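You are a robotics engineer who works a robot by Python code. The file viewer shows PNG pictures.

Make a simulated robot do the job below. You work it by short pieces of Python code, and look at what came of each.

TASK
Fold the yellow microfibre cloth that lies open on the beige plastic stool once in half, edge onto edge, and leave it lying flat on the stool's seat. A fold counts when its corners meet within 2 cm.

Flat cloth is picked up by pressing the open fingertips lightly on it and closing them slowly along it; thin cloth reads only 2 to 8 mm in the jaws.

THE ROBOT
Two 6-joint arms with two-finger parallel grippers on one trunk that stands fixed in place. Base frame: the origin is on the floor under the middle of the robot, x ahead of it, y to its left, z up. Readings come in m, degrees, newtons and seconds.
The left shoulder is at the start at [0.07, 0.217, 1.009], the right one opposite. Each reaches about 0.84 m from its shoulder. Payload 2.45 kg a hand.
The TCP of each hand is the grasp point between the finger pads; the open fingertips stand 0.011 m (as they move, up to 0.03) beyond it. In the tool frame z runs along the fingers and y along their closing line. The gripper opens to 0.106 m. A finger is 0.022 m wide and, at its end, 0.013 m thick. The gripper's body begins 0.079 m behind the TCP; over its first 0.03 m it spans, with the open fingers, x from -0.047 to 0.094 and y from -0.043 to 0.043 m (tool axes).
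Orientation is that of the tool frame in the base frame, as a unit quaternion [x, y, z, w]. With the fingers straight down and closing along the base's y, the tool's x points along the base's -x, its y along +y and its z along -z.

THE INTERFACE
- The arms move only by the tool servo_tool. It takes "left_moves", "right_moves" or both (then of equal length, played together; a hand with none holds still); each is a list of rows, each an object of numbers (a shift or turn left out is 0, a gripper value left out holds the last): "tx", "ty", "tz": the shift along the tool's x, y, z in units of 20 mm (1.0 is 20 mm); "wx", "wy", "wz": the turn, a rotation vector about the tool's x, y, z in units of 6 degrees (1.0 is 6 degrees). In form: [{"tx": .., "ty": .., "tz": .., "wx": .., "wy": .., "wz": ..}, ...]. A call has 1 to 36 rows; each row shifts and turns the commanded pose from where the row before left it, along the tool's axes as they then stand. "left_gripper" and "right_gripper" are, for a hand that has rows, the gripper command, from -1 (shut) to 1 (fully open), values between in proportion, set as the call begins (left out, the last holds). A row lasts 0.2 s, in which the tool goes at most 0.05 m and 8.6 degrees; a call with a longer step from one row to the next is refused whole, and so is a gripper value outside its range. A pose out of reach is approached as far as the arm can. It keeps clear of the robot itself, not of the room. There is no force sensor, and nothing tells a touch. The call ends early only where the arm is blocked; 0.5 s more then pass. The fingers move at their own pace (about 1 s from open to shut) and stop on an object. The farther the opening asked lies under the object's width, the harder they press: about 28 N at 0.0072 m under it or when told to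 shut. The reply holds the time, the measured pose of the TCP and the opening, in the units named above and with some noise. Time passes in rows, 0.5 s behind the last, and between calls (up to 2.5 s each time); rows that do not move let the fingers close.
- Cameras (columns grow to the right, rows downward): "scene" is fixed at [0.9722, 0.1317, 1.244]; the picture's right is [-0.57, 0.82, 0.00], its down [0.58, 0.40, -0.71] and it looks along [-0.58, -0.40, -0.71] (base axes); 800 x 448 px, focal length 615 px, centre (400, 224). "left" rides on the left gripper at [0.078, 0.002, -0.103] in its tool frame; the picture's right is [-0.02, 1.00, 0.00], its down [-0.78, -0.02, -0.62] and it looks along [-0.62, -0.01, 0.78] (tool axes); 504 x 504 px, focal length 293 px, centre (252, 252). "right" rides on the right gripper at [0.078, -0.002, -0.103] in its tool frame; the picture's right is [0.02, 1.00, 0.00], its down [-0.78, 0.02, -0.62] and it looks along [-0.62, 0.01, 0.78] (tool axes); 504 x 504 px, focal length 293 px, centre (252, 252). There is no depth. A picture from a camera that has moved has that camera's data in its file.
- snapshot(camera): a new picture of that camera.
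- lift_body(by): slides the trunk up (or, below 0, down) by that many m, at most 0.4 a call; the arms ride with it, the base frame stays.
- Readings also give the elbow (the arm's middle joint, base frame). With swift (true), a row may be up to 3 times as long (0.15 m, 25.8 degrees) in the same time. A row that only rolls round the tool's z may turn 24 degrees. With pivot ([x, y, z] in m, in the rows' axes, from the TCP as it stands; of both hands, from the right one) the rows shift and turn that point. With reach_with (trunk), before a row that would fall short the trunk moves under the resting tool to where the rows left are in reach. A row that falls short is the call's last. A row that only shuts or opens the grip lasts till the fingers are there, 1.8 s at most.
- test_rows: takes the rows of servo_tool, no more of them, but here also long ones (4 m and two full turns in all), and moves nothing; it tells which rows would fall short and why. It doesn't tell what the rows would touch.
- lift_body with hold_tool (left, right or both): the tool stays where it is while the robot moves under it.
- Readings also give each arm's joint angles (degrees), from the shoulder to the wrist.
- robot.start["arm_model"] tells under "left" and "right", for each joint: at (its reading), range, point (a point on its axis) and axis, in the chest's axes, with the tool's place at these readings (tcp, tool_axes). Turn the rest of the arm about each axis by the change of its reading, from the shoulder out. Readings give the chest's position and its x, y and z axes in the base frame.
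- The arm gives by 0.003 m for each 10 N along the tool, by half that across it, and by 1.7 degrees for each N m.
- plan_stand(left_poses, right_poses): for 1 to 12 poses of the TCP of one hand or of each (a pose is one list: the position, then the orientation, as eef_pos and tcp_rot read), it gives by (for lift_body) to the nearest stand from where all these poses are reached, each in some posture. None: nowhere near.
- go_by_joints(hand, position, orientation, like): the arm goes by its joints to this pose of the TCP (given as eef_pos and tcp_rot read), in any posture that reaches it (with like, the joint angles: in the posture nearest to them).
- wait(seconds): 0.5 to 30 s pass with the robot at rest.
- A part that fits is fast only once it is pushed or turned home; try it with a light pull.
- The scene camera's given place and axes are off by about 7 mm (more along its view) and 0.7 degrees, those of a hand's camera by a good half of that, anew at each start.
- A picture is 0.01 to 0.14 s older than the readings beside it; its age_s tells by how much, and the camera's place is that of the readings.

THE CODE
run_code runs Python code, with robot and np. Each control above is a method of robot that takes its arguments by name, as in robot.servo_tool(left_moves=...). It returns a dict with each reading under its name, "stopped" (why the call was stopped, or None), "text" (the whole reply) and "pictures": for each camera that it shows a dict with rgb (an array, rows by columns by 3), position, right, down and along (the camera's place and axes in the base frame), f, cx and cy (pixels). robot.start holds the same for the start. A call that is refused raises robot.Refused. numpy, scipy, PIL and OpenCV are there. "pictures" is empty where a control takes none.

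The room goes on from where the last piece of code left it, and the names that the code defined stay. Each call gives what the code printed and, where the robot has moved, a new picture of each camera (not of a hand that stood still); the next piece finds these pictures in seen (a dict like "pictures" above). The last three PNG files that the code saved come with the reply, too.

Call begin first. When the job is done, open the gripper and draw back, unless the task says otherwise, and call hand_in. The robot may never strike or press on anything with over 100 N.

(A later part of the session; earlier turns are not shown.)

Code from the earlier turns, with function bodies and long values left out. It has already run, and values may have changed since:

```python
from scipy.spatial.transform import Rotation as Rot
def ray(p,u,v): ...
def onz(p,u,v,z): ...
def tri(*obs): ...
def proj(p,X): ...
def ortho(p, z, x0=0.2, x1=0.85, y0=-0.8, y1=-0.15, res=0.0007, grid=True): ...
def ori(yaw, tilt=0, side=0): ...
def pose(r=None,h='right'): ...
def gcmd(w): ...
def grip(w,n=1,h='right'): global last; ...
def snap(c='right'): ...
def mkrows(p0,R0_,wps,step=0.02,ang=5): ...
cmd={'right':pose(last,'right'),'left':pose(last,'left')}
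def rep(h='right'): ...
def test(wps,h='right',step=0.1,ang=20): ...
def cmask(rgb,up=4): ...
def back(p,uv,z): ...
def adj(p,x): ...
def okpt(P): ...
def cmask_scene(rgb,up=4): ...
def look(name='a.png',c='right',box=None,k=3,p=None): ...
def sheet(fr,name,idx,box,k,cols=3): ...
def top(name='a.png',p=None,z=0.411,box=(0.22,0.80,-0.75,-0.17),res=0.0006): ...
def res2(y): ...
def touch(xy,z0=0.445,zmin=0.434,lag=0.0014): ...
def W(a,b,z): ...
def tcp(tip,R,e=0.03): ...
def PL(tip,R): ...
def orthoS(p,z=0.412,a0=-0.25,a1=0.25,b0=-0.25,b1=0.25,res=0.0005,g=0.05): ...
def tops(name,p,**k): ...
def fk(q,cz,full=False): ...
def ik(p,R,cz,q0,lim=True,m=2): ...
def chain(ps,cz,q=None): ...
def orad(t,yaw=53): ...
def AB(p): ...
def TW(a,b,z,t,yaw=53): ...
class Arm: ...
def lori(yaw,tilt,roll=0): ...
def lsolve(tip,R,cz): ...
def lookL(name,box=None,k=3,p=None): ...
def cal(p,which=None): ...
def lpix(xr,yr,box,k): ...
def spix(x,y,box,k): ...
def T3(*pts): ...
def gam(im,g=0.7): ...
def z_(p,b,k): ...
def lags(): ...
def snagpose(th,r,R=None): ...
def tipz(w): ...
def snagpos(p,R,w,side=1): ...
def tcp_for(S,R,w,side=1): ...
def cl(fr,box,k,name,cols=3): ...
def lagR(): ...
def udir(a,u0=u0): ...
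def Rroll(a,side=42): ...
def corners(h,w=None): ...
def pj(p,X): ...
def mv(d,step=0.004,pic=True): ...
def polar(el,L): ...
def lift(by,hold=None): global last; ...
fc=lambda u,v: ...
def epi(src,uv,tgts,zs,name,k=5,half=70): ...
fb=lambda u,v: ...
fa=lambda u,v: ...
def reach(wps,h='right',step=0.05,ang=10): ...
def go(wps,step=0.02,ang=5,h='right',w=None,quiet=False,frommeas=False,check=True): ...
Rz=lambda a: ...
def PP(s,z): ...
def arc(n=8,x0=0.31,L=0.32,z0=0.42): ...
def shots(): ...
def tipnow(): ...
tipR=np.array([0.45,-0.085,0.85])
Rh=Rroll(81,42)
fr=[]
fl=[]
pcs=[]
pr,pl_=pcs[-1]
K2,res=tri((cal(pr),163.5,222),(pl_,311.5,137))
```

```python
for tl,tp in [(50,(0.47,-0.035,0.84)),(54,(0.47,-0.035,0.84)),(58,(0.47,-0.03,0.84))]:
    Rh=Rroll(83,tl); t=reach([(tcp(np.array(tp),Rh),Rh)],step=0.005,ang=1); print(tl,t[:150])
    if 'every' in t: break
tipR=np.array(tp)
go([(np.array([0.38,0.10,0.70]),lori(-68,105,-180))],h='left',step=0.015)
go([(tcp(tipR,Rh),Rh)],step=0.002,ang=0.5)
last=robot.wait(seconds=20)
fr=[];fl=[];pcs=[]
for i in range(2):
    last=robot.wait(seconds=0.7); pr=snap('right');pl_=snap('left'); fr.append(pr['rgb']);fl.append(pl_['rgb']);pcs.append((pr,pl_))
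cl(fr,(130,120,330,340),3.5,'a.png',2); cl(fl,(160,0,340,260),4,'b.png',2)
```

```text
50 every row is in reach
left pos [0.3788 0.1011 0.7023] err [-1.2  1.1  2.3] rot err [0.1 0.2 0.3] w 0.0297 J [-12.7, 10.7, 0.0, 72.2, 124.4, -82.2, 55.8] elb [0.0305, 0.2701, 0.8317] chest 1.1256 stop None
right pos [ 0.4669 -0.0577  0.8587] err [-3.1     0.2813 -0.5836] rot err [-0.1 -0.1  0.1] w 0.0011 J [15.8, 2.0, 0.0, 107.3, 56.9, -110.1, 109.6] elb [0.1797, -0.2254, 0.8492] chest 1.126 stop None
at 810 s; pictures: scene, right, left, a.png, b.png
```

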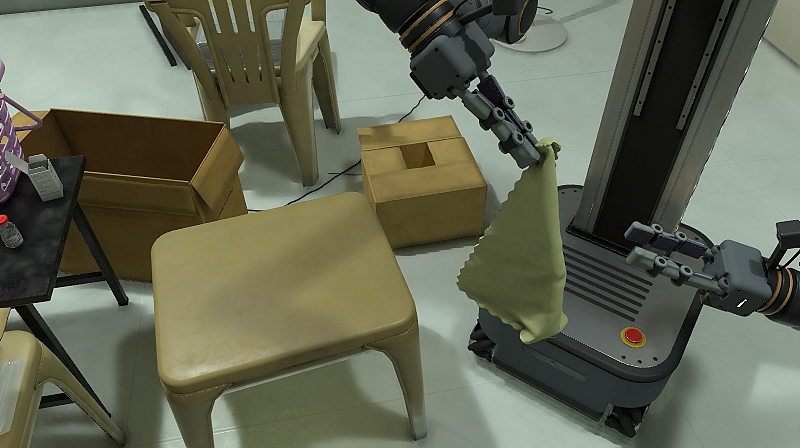

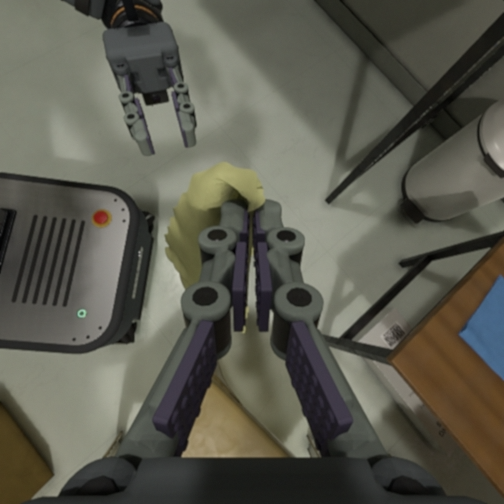

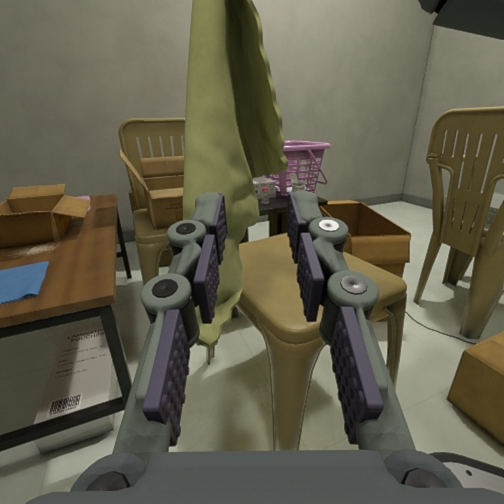

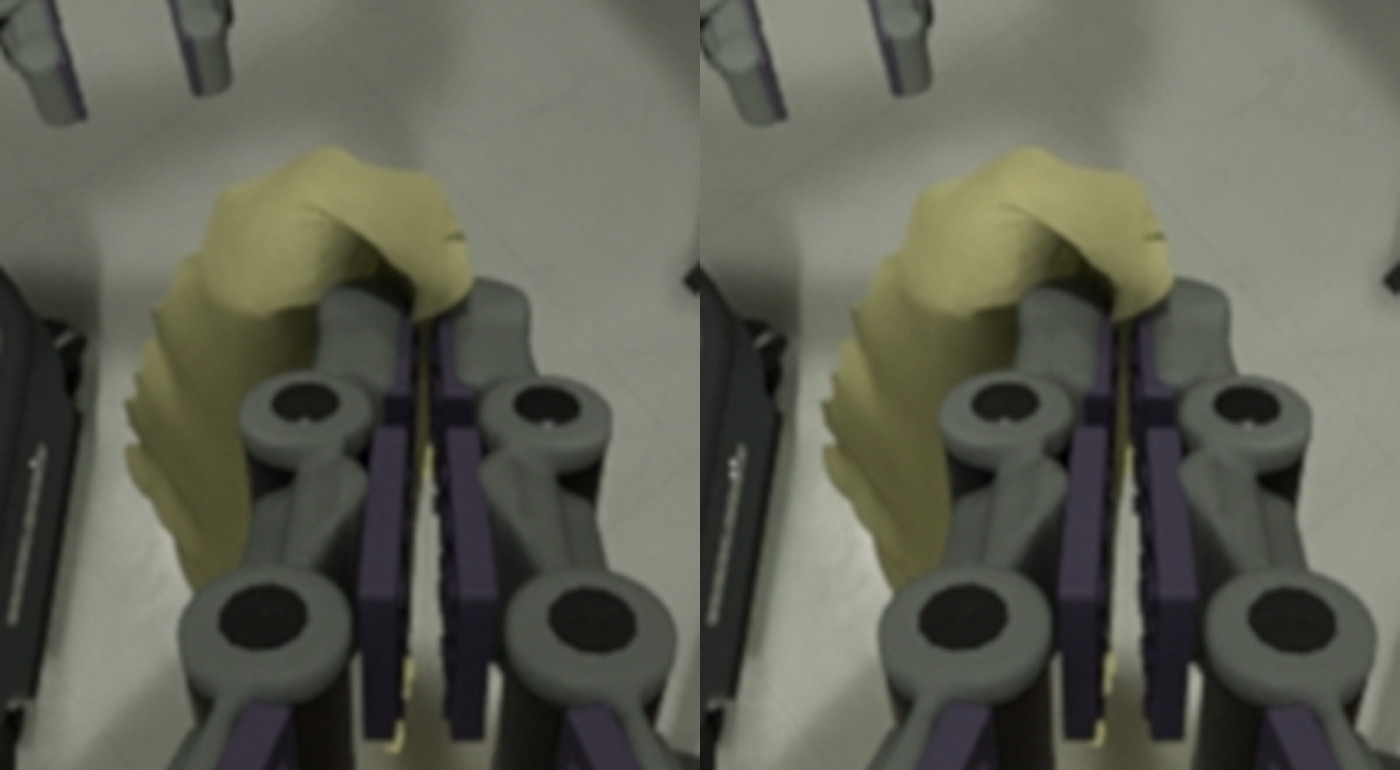

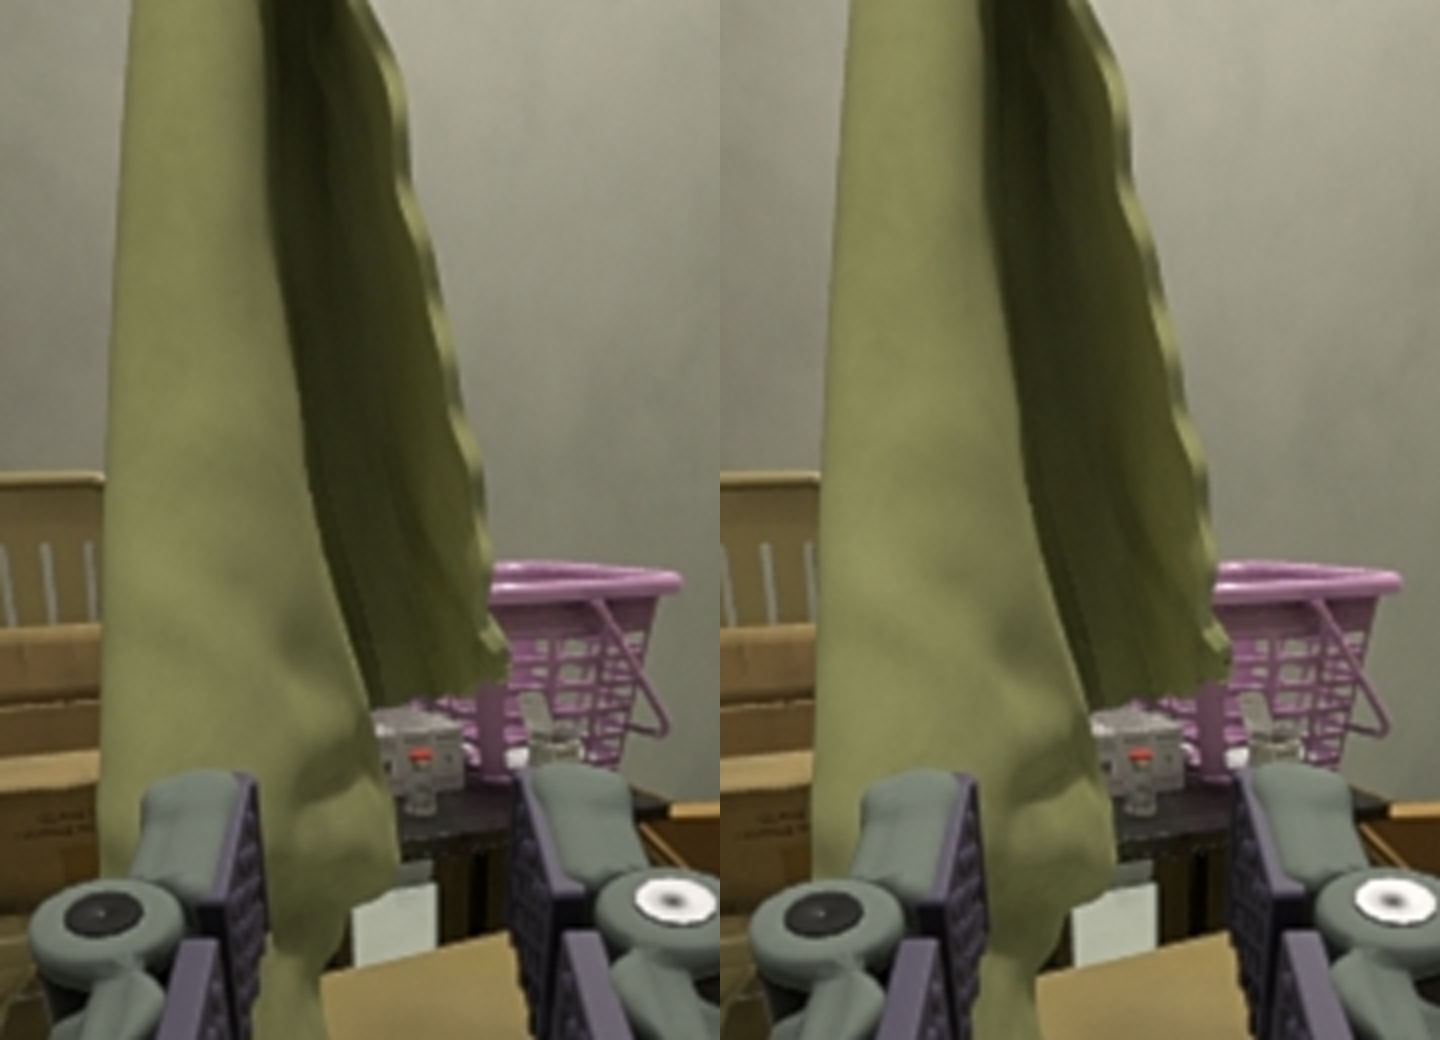

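```python
pr,pl_=pcs[-1]
K2,res=tri((cal(pr),166,250),(pl_,286.5,167)); print(K2,res)
best=None
for yw,t in [(-58,115),(-62,112),(-66,112),(-70,110),(-74,110),(-78,108)]:
    Rt=lori(yw,t,-180); z=Rt.apply([0,0,1]); tip=K2+z*0.026+np.array([0,0,0.004])
    s=reach([(tcp(tip-z*0.05,Rt),Rt),(tcp(tip,Rt),Rt)],h='left',step=0.02,ang=5); print(yw,t,s[:110])
    if 'every' in s: best=(Rt,z,tip);break
RLg,zL,tipL=best
go([(tcp(tipL-zL*0.07,RLg),RLg),(tcp(tipL-zL*0.04,RLg),RLg)],h='left',step=0.012,w=0.024)
look('a.png','right',(110,150,290,330),5); look('b.png','left',(170,100,350,320),5)
```

```text
[ 0.4048 -0.0353  0.7158] [np.float64(0.0019807793565071877), np.float64(0.001980779356507101)]
-58 115 left hand would fall short: row 8 (row 8: the arm would meet the robot's body; short by 0.003 m and 0.0 degree
-62 112 every row is in reach
left pos [0.3827 0.0004 0.7058] err [-2.963  -0.284   2.4806] rot err [ 0.1  0.3 -0.1] w 0.0235 J [-12.2, -5.0, 0.0, 68.3, 119.5, -79.6, 47.0] elb [0.0384, 0.1901, 0.8272] chest 1.126 stop None
at 813 s; pictures: scene, left, a.png, b.png
```

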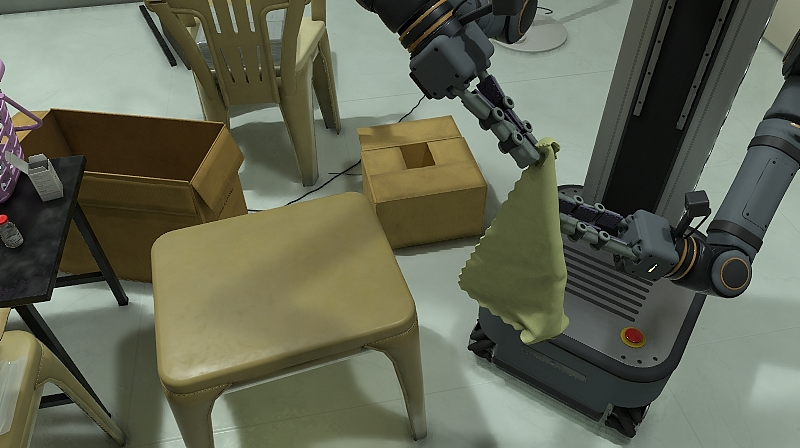

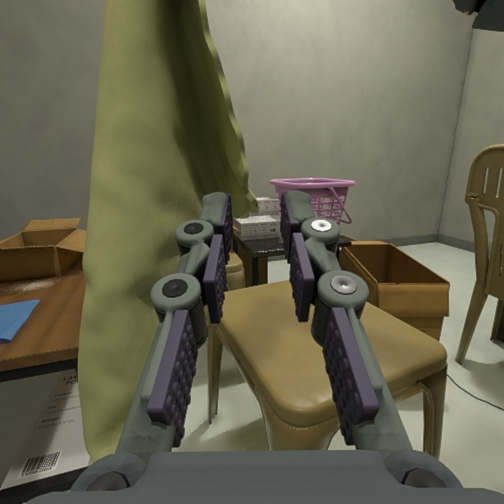

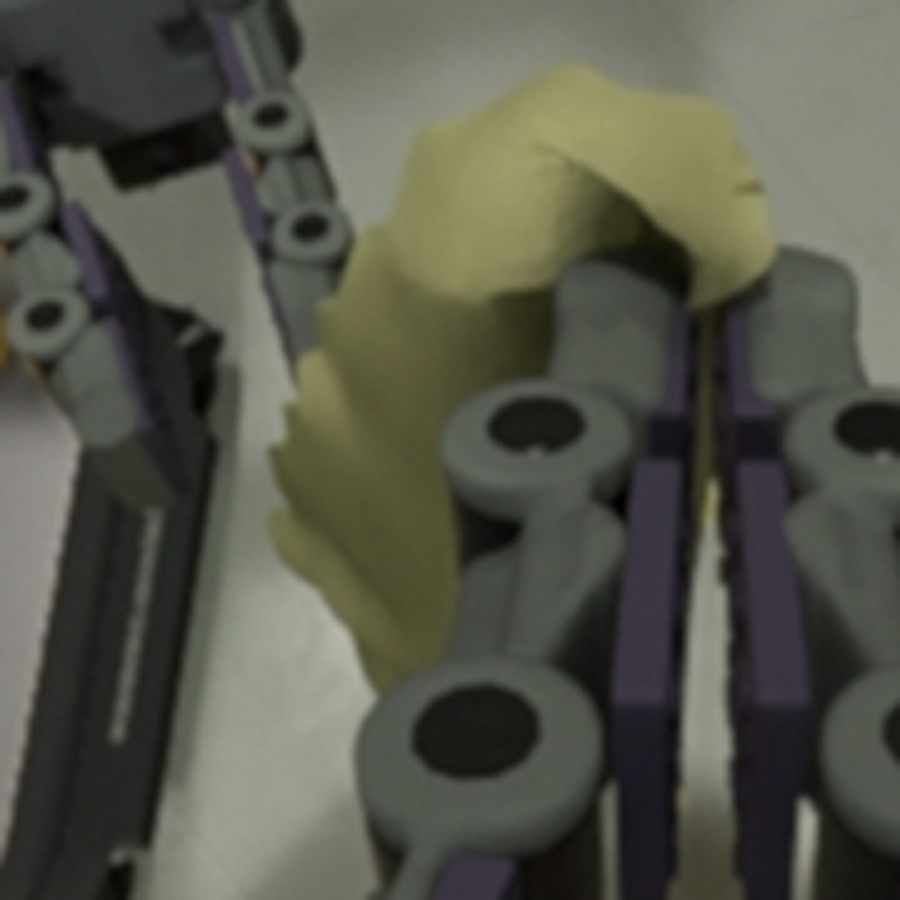

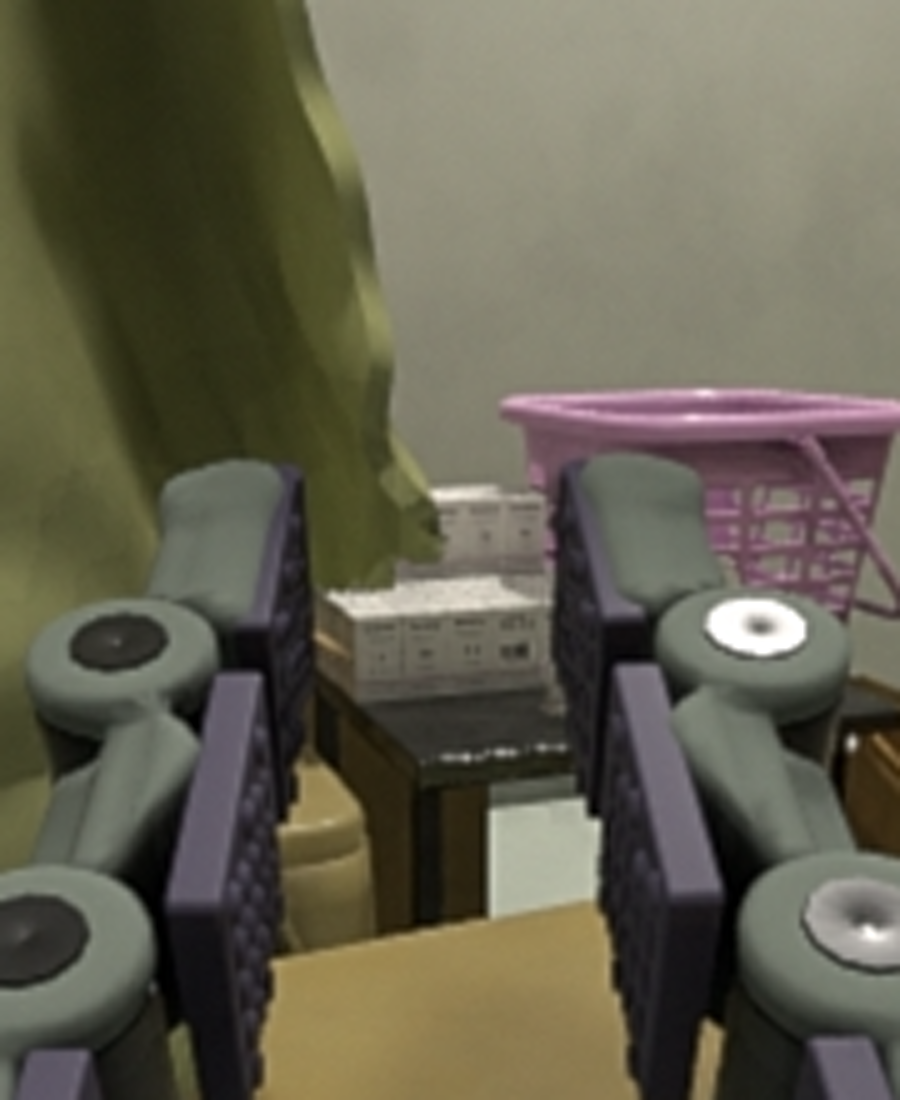

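```python
yL=RLg.apply([0,1,0])
tipL=tipL-yL*0.003
go([(tcp(tipL,RLg),RLg)],h='left',step=0.005)
fl=[snap('left')['rgb']];fr=[snap('right')['rgb']]
for w in (0.012,0.005): grip(w,2,'left')
fl.append(snap('left')['rgb']);fr.append(snap('right')['rgb'])
cl(fr,(130,170,290,350),4.3,'a.png',2); cl(fl,(180,130,340,330),4.3,'b.png',2)
```

```text
left pos [ 0.4037 -0.0303  0.7203] err [-2.0233  0.3538  1.9963] rot err [ 0.1  0.3 -0.1] w 0.0235 J [-10.3, -8.9, 0.0, 69.0, 115.5, -76.9, 48.6] elb [0.0483, 0.1691, 0.8347] chest 1.126 stop None
at 818 s; pictures: scene, left, a.png, b.png
```

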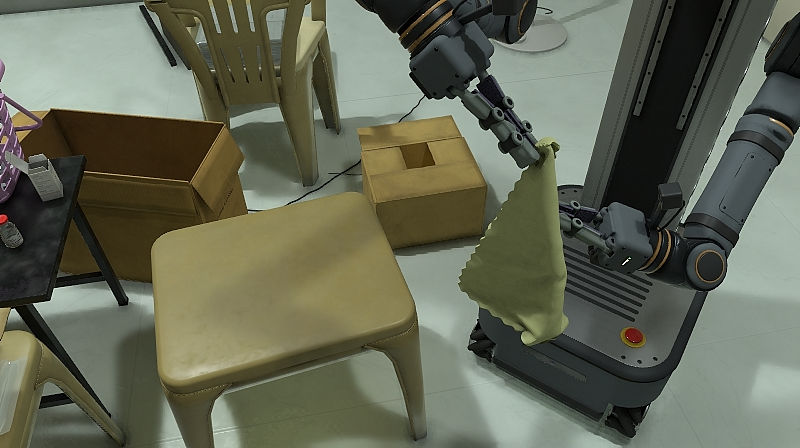

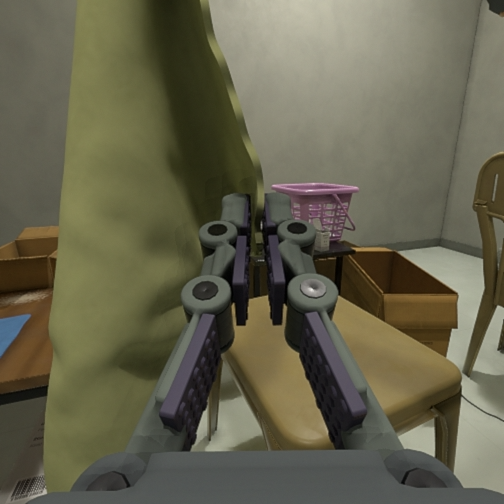

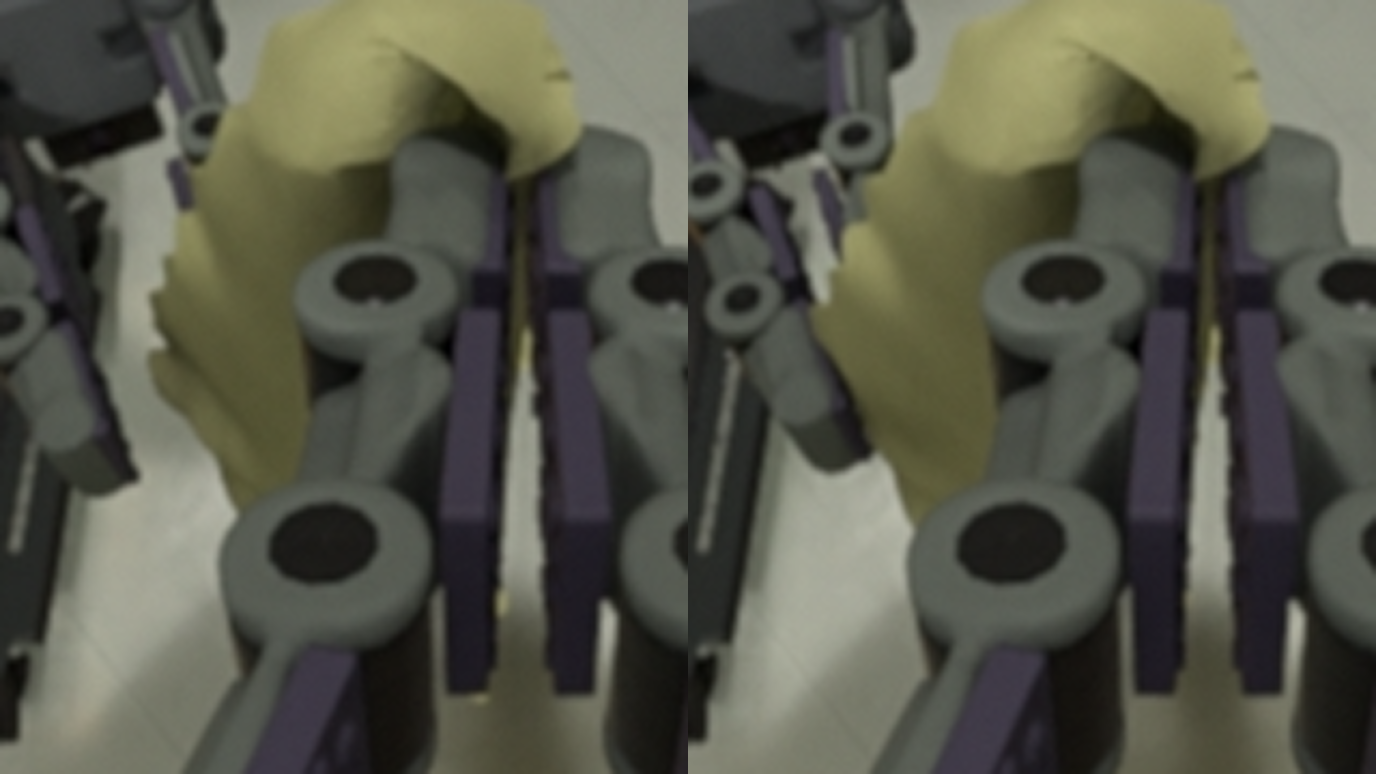

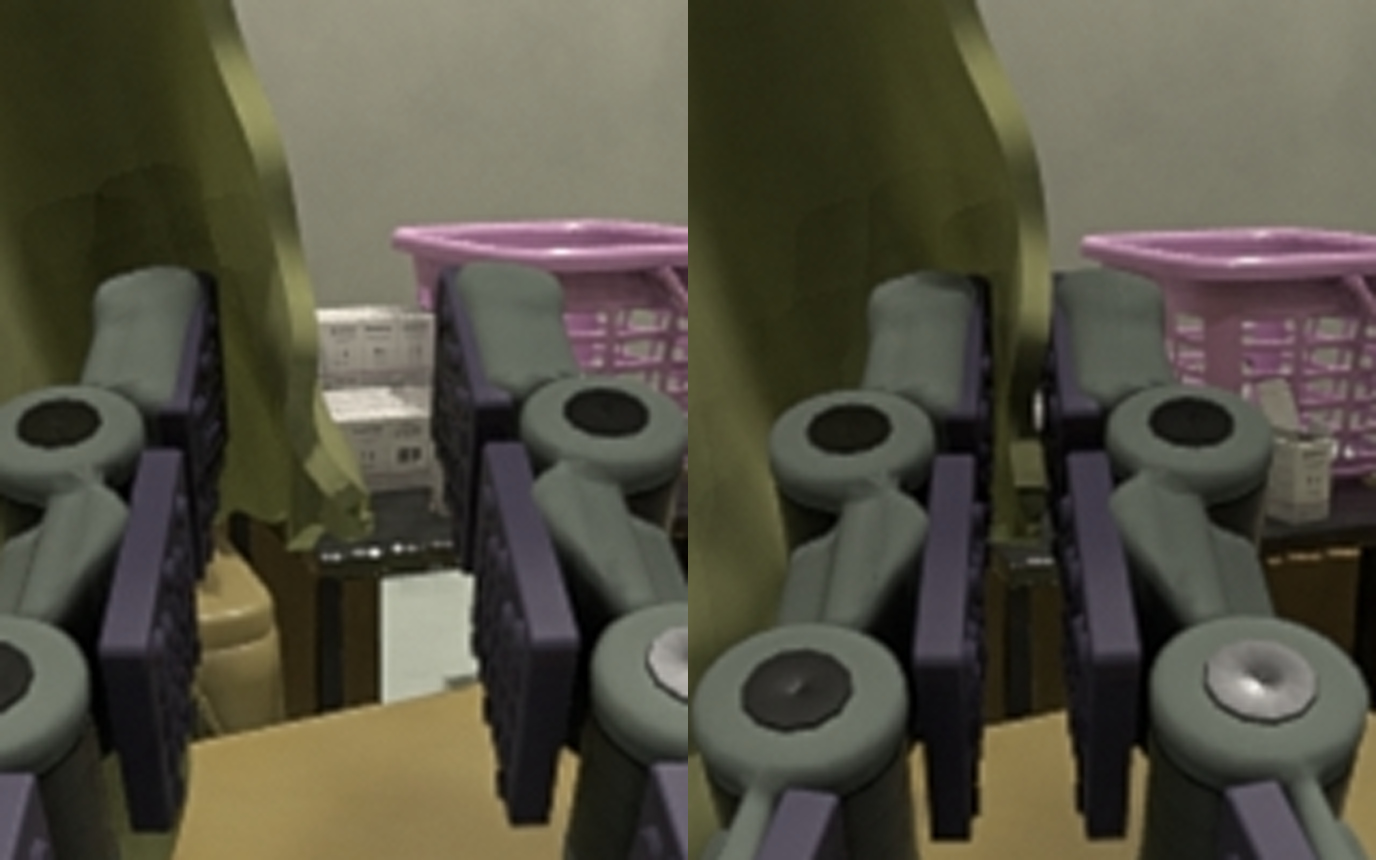

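```python
grip(0.0,3,'left'); print(last['left_gripper_width'])
from scipy.spatial.transform import Slerp
def rows_n(p0,R0_,p1,R1,n):
    sl=Slerp([0,1],Rot.concatenate([R0_,R1])); rows=[]; pp,Rp=np.array(p0,float),R0_
    for i in range(1,n+1):
        p=p0+(np.array(p1)-p0)*i/n; Rn=sl(i/n)
        t=Rp.inv().apply(p-pp)/0.02; w=np.degrees((Rp.inv()*Rn).as_rotvec())/6
        rows.append(dict(zip(['tx','ty','tz','wx','wy','wz'],map(float,[*t,*w])))); pp,Rp=p,Rn
    return rows
def go2(Lp,Rp,n,dry=False):
    global last
    rl=rows_n(*cmd['left'],*Lp,n); rr=rows_n(*cmd['right'],*Rp,n)
    t=robot.test_rows(left_moves=rl,right_moves=rr)['text']
    if dry: return t
    if 'every row is in reach' not in t: raise RuntimeError(t)
    last=robot.servo_tool(left_moves=rl,right_moves=rr)
    cmd['left']=(np.array(Lp[0],float),Lp[1]);cmd['right']=(np.array(Rp[0],float),Rp[1])
    rep('left');rep('right')
def TP(tip,R_): return (tcp(np.array(tip,float),R_),R_)
print(mkrows(cmd['left'][0],cmd['left'][1],[(cmd['left'][0]+[0.01,0,0.005],cmd['left'][1]*Rot.from_euler('x',3,degrees=True))],1,90), rows_n(*cmd['left'],cmd['left'][0]+[0.01,0,0.005],cmd['left'][1]*Rot.from_euler('x',3,degrees=True),1))
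La=TP((0.42,-0.005,0.745),lori(-78,80,-180)); Ra_=TP((0.44,-0.10,0.81),Rroll(88,42))
Lb=TP((0.42,0.005,0.765),lori(-90,50,-180)); Rb_=TP((0.42,-0.14,0.775),Rroll(90,32))
print(go2(La,Ra_,16,True))
go2(La,Ra_,18)
print(go2(Lb,Rb_,16,True))
go2(Lb,Rb_,18)
last=robot.wait(seconds=2)
look('a.png','scene',(400,80,660,380),3.8)
```

```text
0.004
[{'tx': 0.1438623922212634, 'ty': -0.441473796429464, 'tz': 0.31129487495063635, 'wx': 0.5000000000000016, 'wy': 2.1206120201017445e-15, 'wz': 1.5904590150763085e-15}] [{'tx': 0.1438623922212634, 'ty': -0.441473796429464, 'tz': 0.31129487495063635, 'wx': 0.5000000000000014, 'wy': 2.65076502512718e-15, 'wz': 1.5904590150763079e-15}]
every row is in reach
left pos [0.4126 0.024  0.7519] err [-1.2574  0.1014  1.6906] rot err [ 0.4  0.3 -0. ] w 0.004 J [-10.5, 3.5, 0.0, 99.3, 83.1, -77.4, 91.2] elb [0.045, 0.2326, 0.8297] chest 1.126 stop None
right pos [ 0.4364 -0.1202  0.8325] err [-3.6    -0.1261  0.2057] rot err [ 0.  -0.2  0.5] w 0.0011 J [9.8, 14.3, 0.0, 113.2, 61.4, -109.3, 114.5] elb [0.1465, -0.2894, 0.8465] chest 1.126 stop None
every row is in reach
left pos [0.4192 0.0293 0.7865] err [-0.8     1.3187  2.2164] rot err [0.1 0.3 0. ] w 0.001 J [1.8, -5.8, 0.0, 110.8, 46.4, -106.0, 106.3] elb [0.1111, 0.1837, 0.8313] chest 1.126 stop None
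right pos [ 0.4182 -0.1565  0.7999] err [-1.8    -0.6024 -0.5414] rot err [ 0.  -0.1  0.4] w 0.0011 J [5.3, 17.5, 0.0, 116.4, 54.4, -111.0, 113.7] elb [0.1246, -0.3075, 0.8463] chest 1.126 stop None
at 832 s; pictures: scene, right, left, a.png
```

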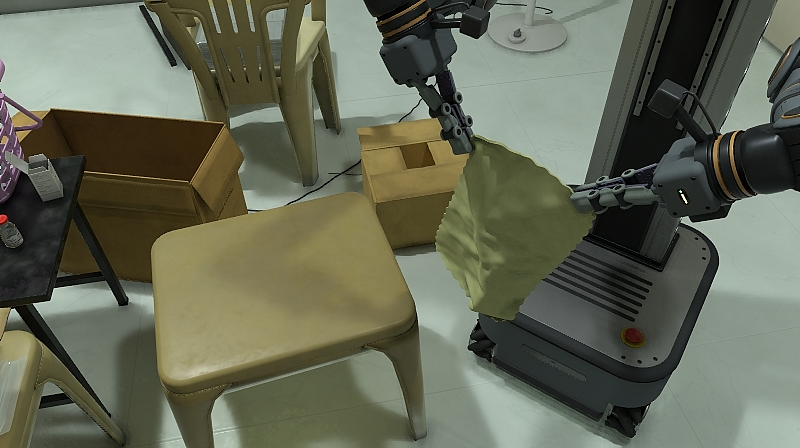

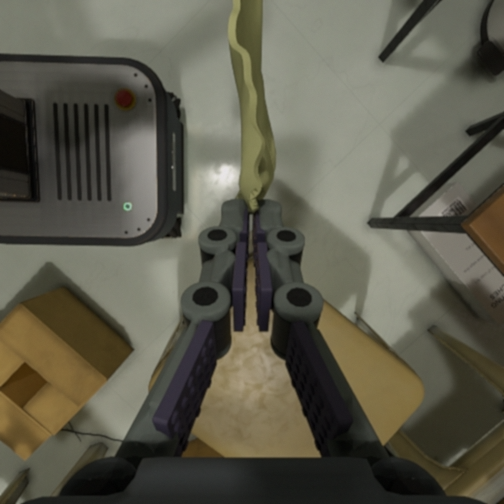

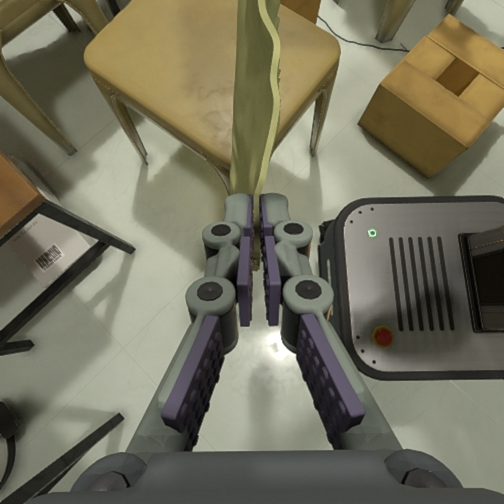

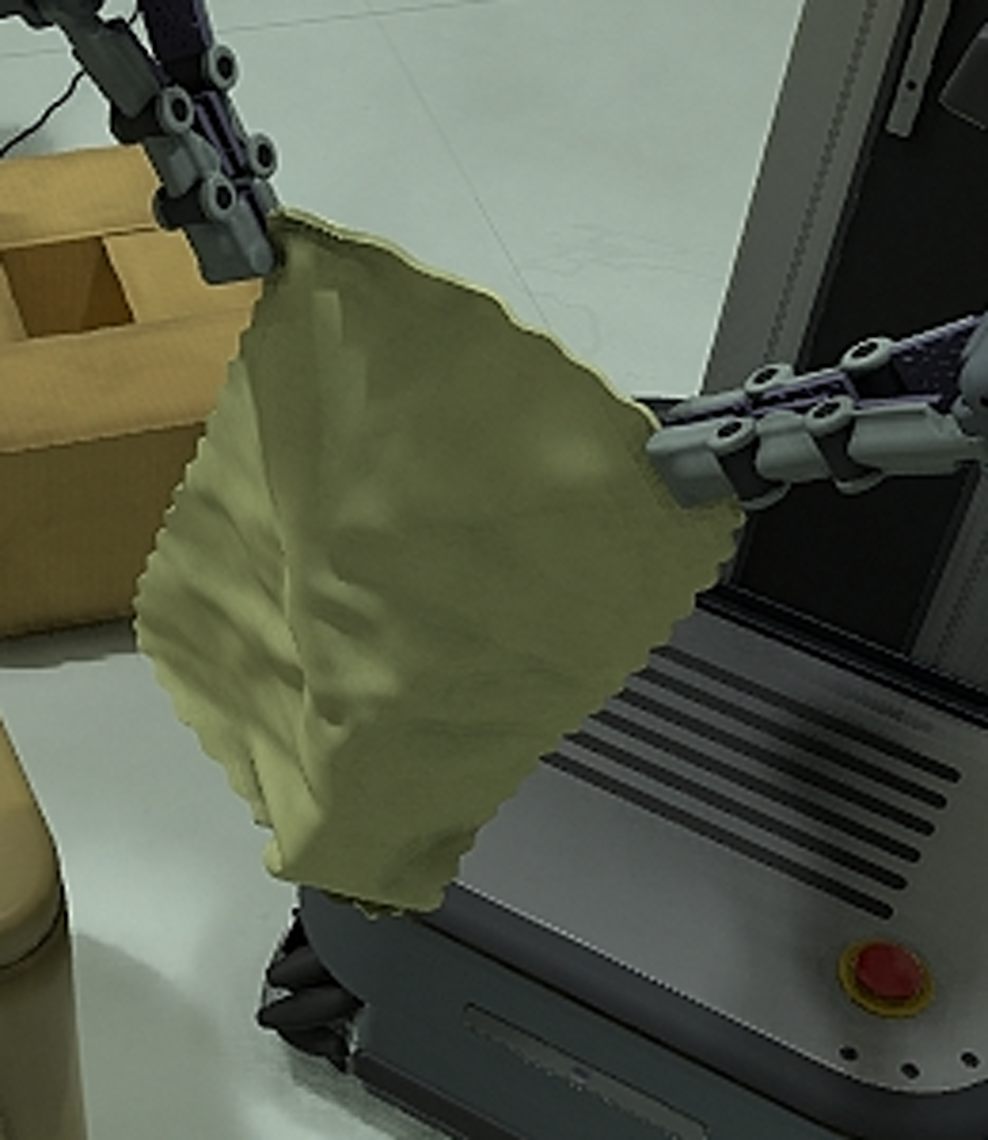

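```python
print(last['left_gripper_width'],last['right_gripper_width'])
for tl,ty,sd in [(25,0.04,42),(30,0.03,42),(35,0.025,42)]:
    Lc=TP((0.43,ty,0.80),lori(-90,tl,-180)); Rc_=TP((0.43,ty-0.124,0.80-0.103),Rroll(90,sd))
    s=go2(Lc,Rc_,20,True); print(tl,s[:200])
    if 'every row is in reach' in s and 'short' not in s: break
go2(Lc,Rc_,24)
last=robot.wait(seconds=1)
ps=look('a.png','scene',(420,80,700,400),3.6)
```

```text
0.0013 0.0011
25 every row is in reach
left pos [0.4227 0.0372 0.7986] err [ -7.3    -15.4785 -28.5892] rot err [-17.1   0.4   0.1] w 0.0013 J [4.5, -10.1, 0.0, 113.7, 35.3, -113.2, 106.6] elb [0.1224, 0.1672, 0.836] chest 1.126 stop None
right pos [ 0.4281 -0.1054  0.7193] err [-1.9    -1.3261  0.0057] rot err [-0.2 -0.2  0.2] w 0.0011 J [1.1, 7.5, 0.0, 103.1, 50.3, -99.1, 100.5] elb [0.1021, -0.2586, 0.8361] chest 1.126 stop None
at 841 s; pictures: scene, right, left, a.png
```

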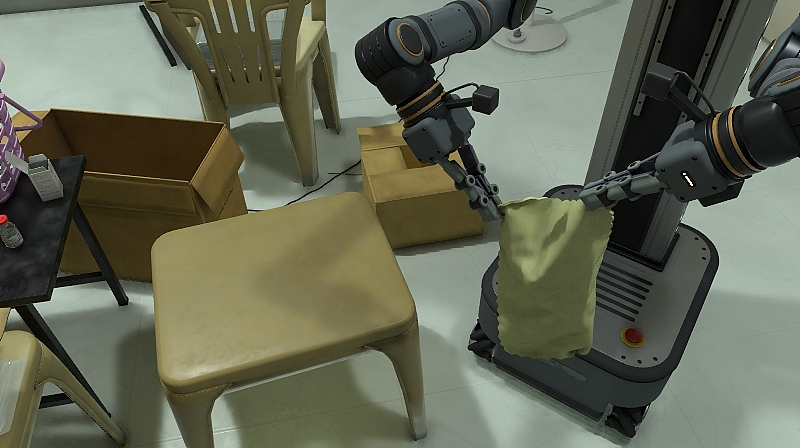

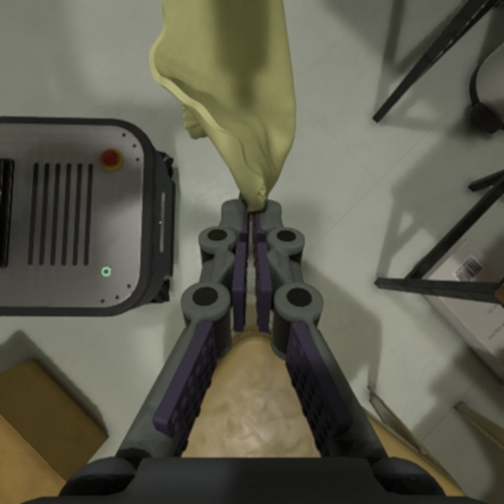

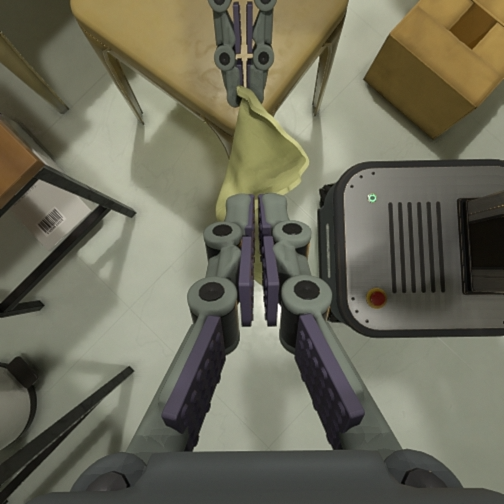

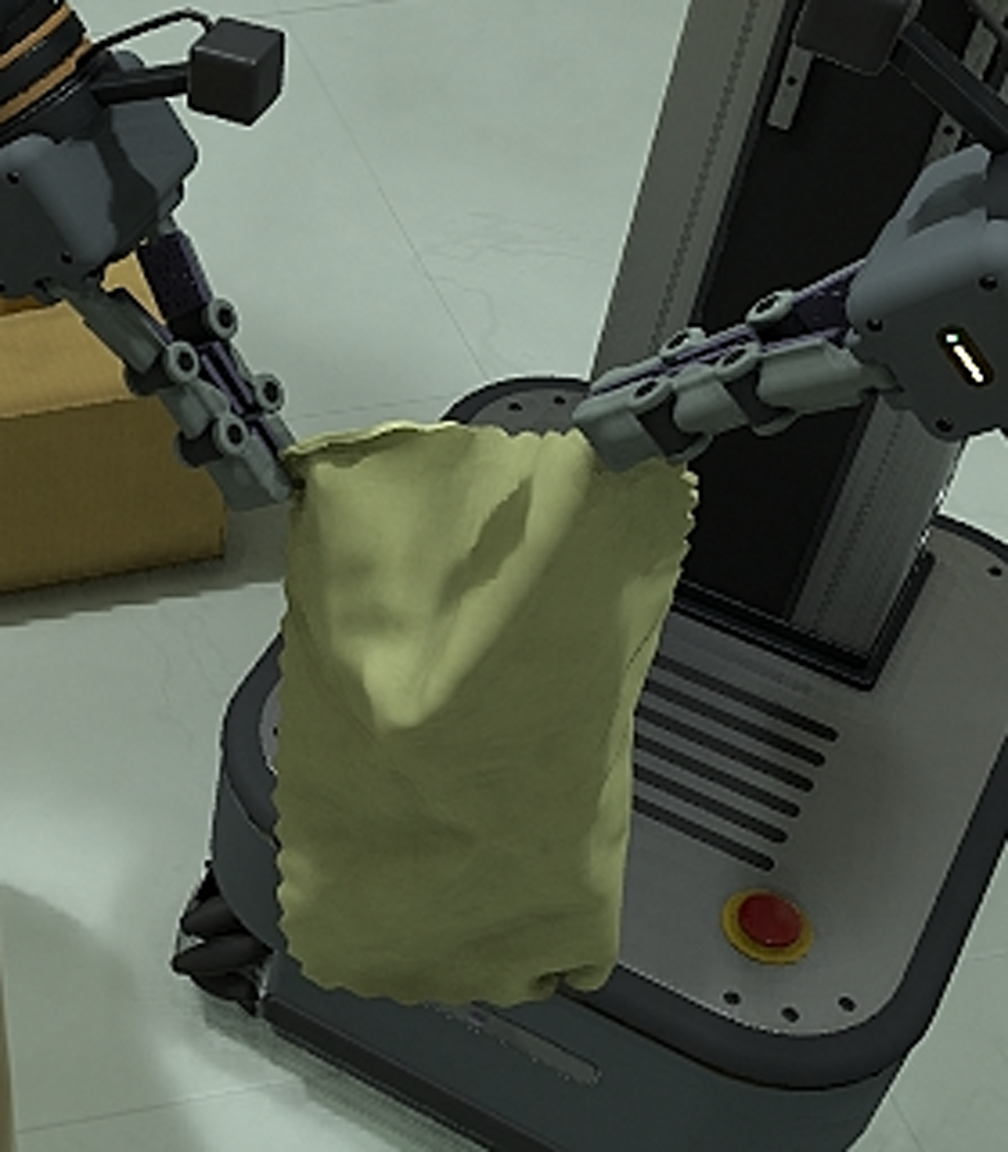

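```python
print(last['text'])
cmd['left']=pose(last,'left')
Rr2=Rroll(90,38)
go([TP((0.425,-0.108,0.684),Rr2)],step=0.004,ang=1)
last=robot.wait(seconds=1)
ps=look('a.png','scene',(420,80,700,400),3.6)
```

```text
clock: 840.8
left_eef_pos: [0.4226, 0.0372, 0.7986]
left_tcp_rot: [0.661, -0.659, 0.252, 0.256]
left_gripper_width: 0.0013
left_joint angles: [4.5, -10.1, 0.0, 113.7, 35.4, -113.2, 106.6]
left_elbow: [0.1224, 0.1672, 0.836]
right_eef_pos: [0.4282, -0.1052, 0.7194]
right_tcp_rot: [0.659, 0.662, 0.254, -0.251]
right_gripper_width: 0.0011
right_joint angles: [1.1, 7.5, 0.0, 103.1, 50.2, -99.1, 100.5]
right_elbow: [0.1072, -0.254, 0.8318]
trunk travel left (down, up): [-0.598, 0.342]
chest position: [0.0022, -0.0009, 1.126]
chest axes: [[1.0, 0.0, -0.0022], [0.0, 1.0, 0.0004], [0.0022, -0.0004, 1.0]]
right pos [ 0.4223 -0.1279  0.7078] err [-2.7    -1.4302  0.1597] rot err [-0.2 -0.2  0.1] w 0.0011 J [0.1, 10.1, 0.0, 103.7, 48.8, -99.1, 100.0] elb [0.0989, -0.2668, 0.8306] chest 1.126 stop None
at 845 s; pictures: scene, right, a.png
```

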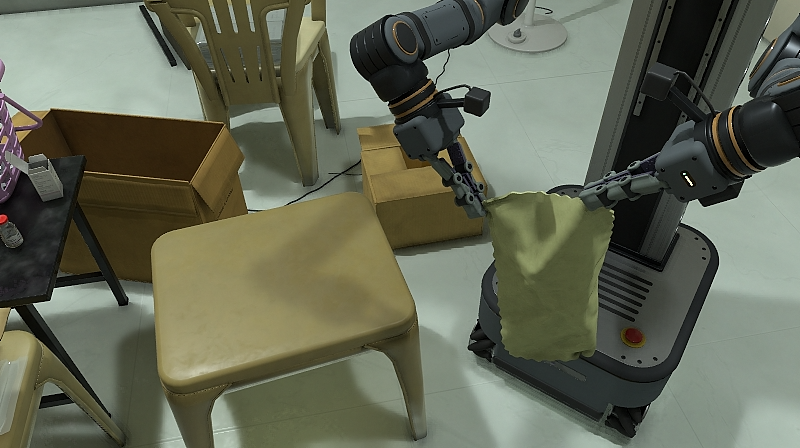

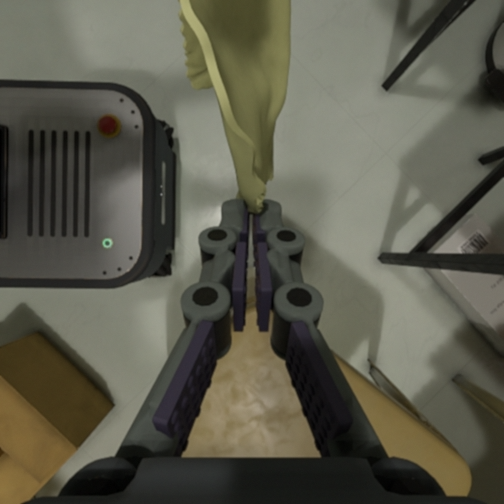

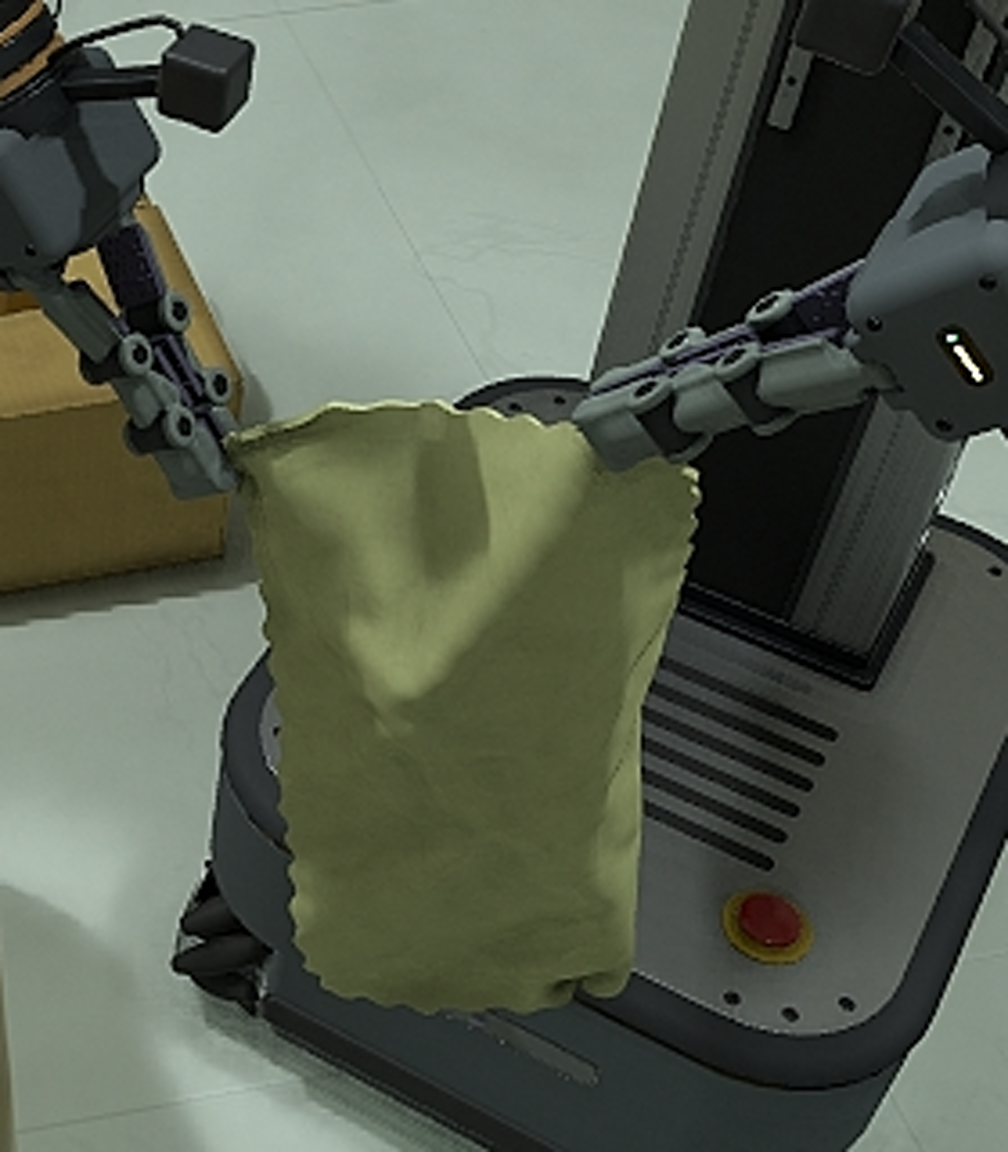

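```python
L0=pose(last,'left')[0].copy(); base_l=lagR()
e=np.array([0,-0.85,-0.53]); t0=tipnow(); fs=[];fr=[]
for k in (0.012,0.020,0.026,0.031):
    go([TP(t0+e*k,Rr2)],step=0.004,quiet=True); l=(lagR()-base_l)@e; print(k,round(l,1),lags(),last['left_gripper_width'],last['right_gripper_width'])
    fs.append(snap('scene')['rgb']); fr.append(snap('right')['rgb'])
    if l>1.5: break
cl(fs,(450,160,640,390),3.2,'a.png',2); cl(fr,(150,0,350,260),1.8,'b.png',4)
```

```text
0.012 1.9 (array([ 2.3, -0.6,  0.3]), array([ 0. , -0.1, -0.1])) 0.0013 0.0011
at 846 s; pictures: scene, right, a.png, b.png
```

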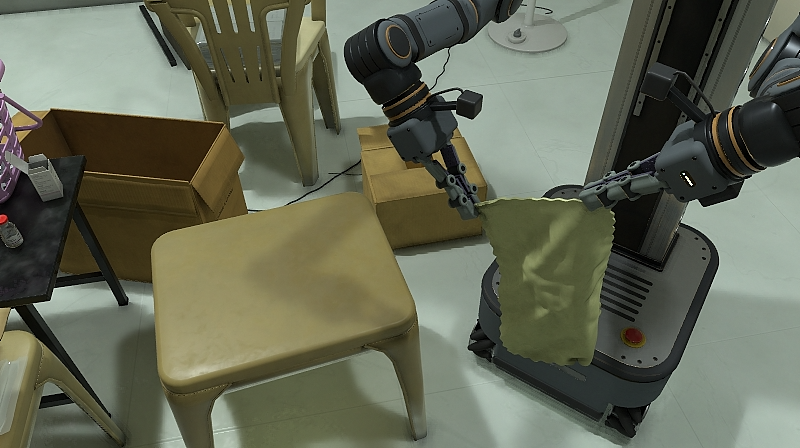

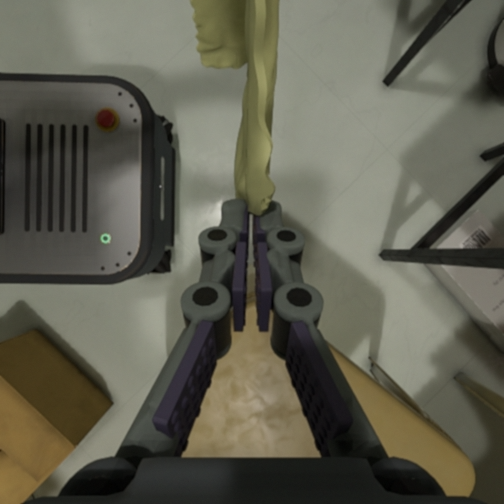

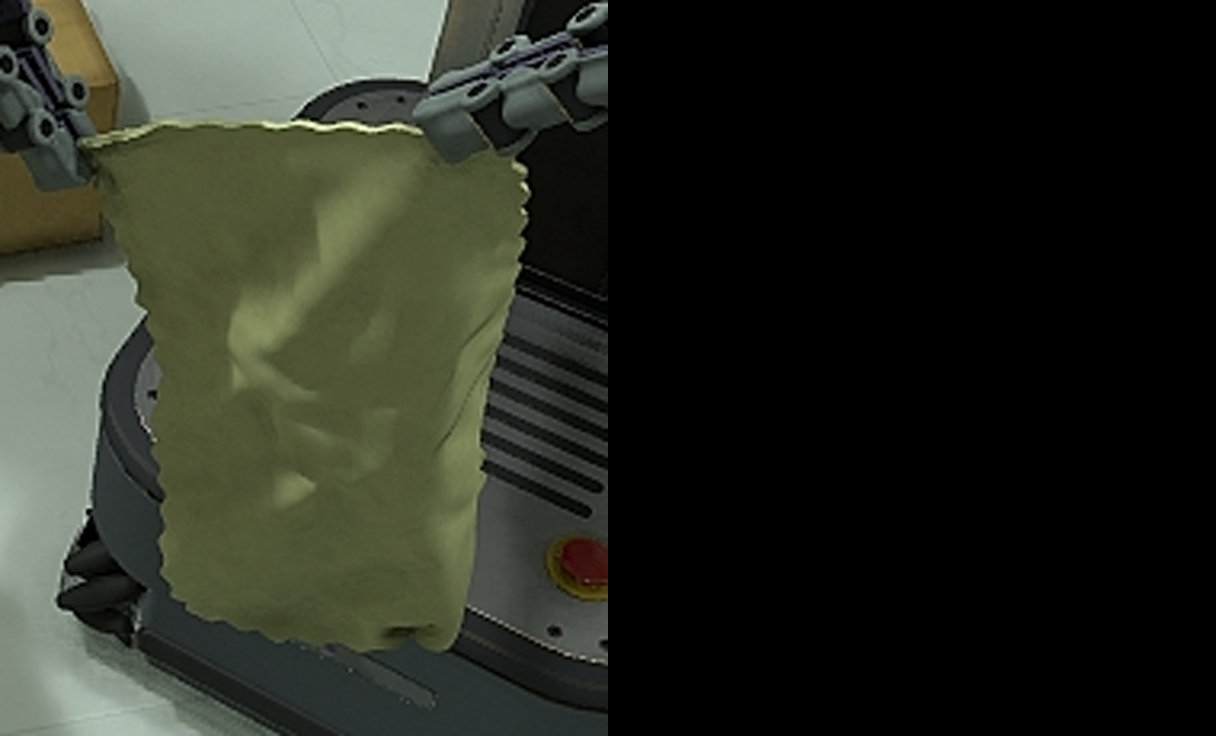

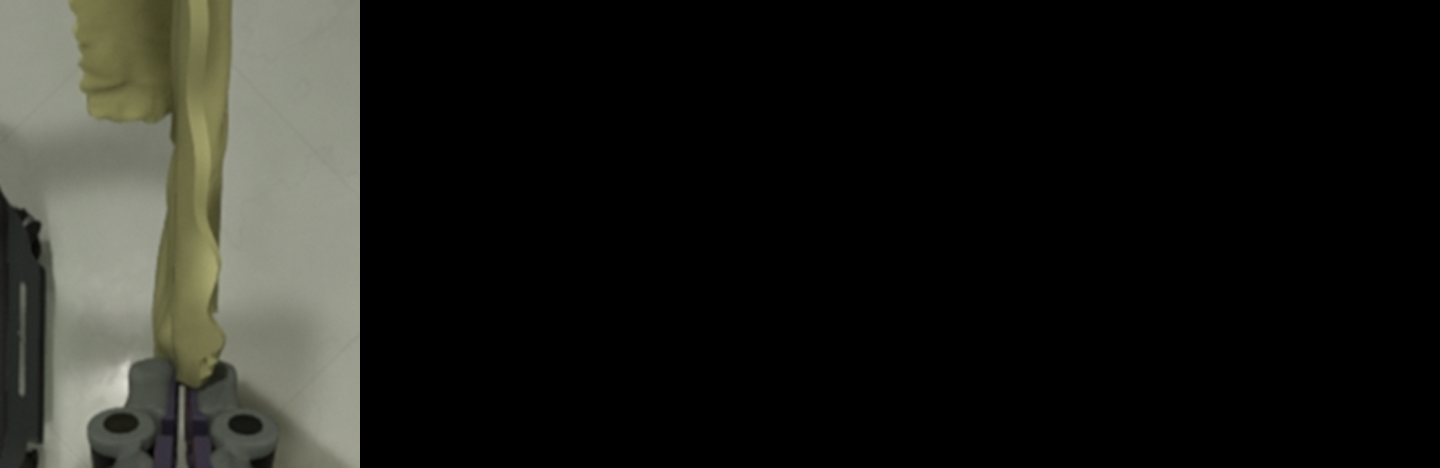

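```python
fs=[];fr=[]
for w in (0.008,0.02,0.04):
    grip(w,3); fs.append(snap('scene')['rgb']); fr.append(snap('right')['rgb'])
last=robot.wait(seconds=2); fs.append(snap('scene')['rgb']); fr.append(snap('right')['rgb']); print(last['left_gripper_width'])
cl(fs,(450,160,640,390),3.2,'a.png',2); cl(fr,(150,0,350,260),1.8,'b.png',4)
```

```text
0.0013
at 855 s; pictures: scene, right, a.png, b.png
```

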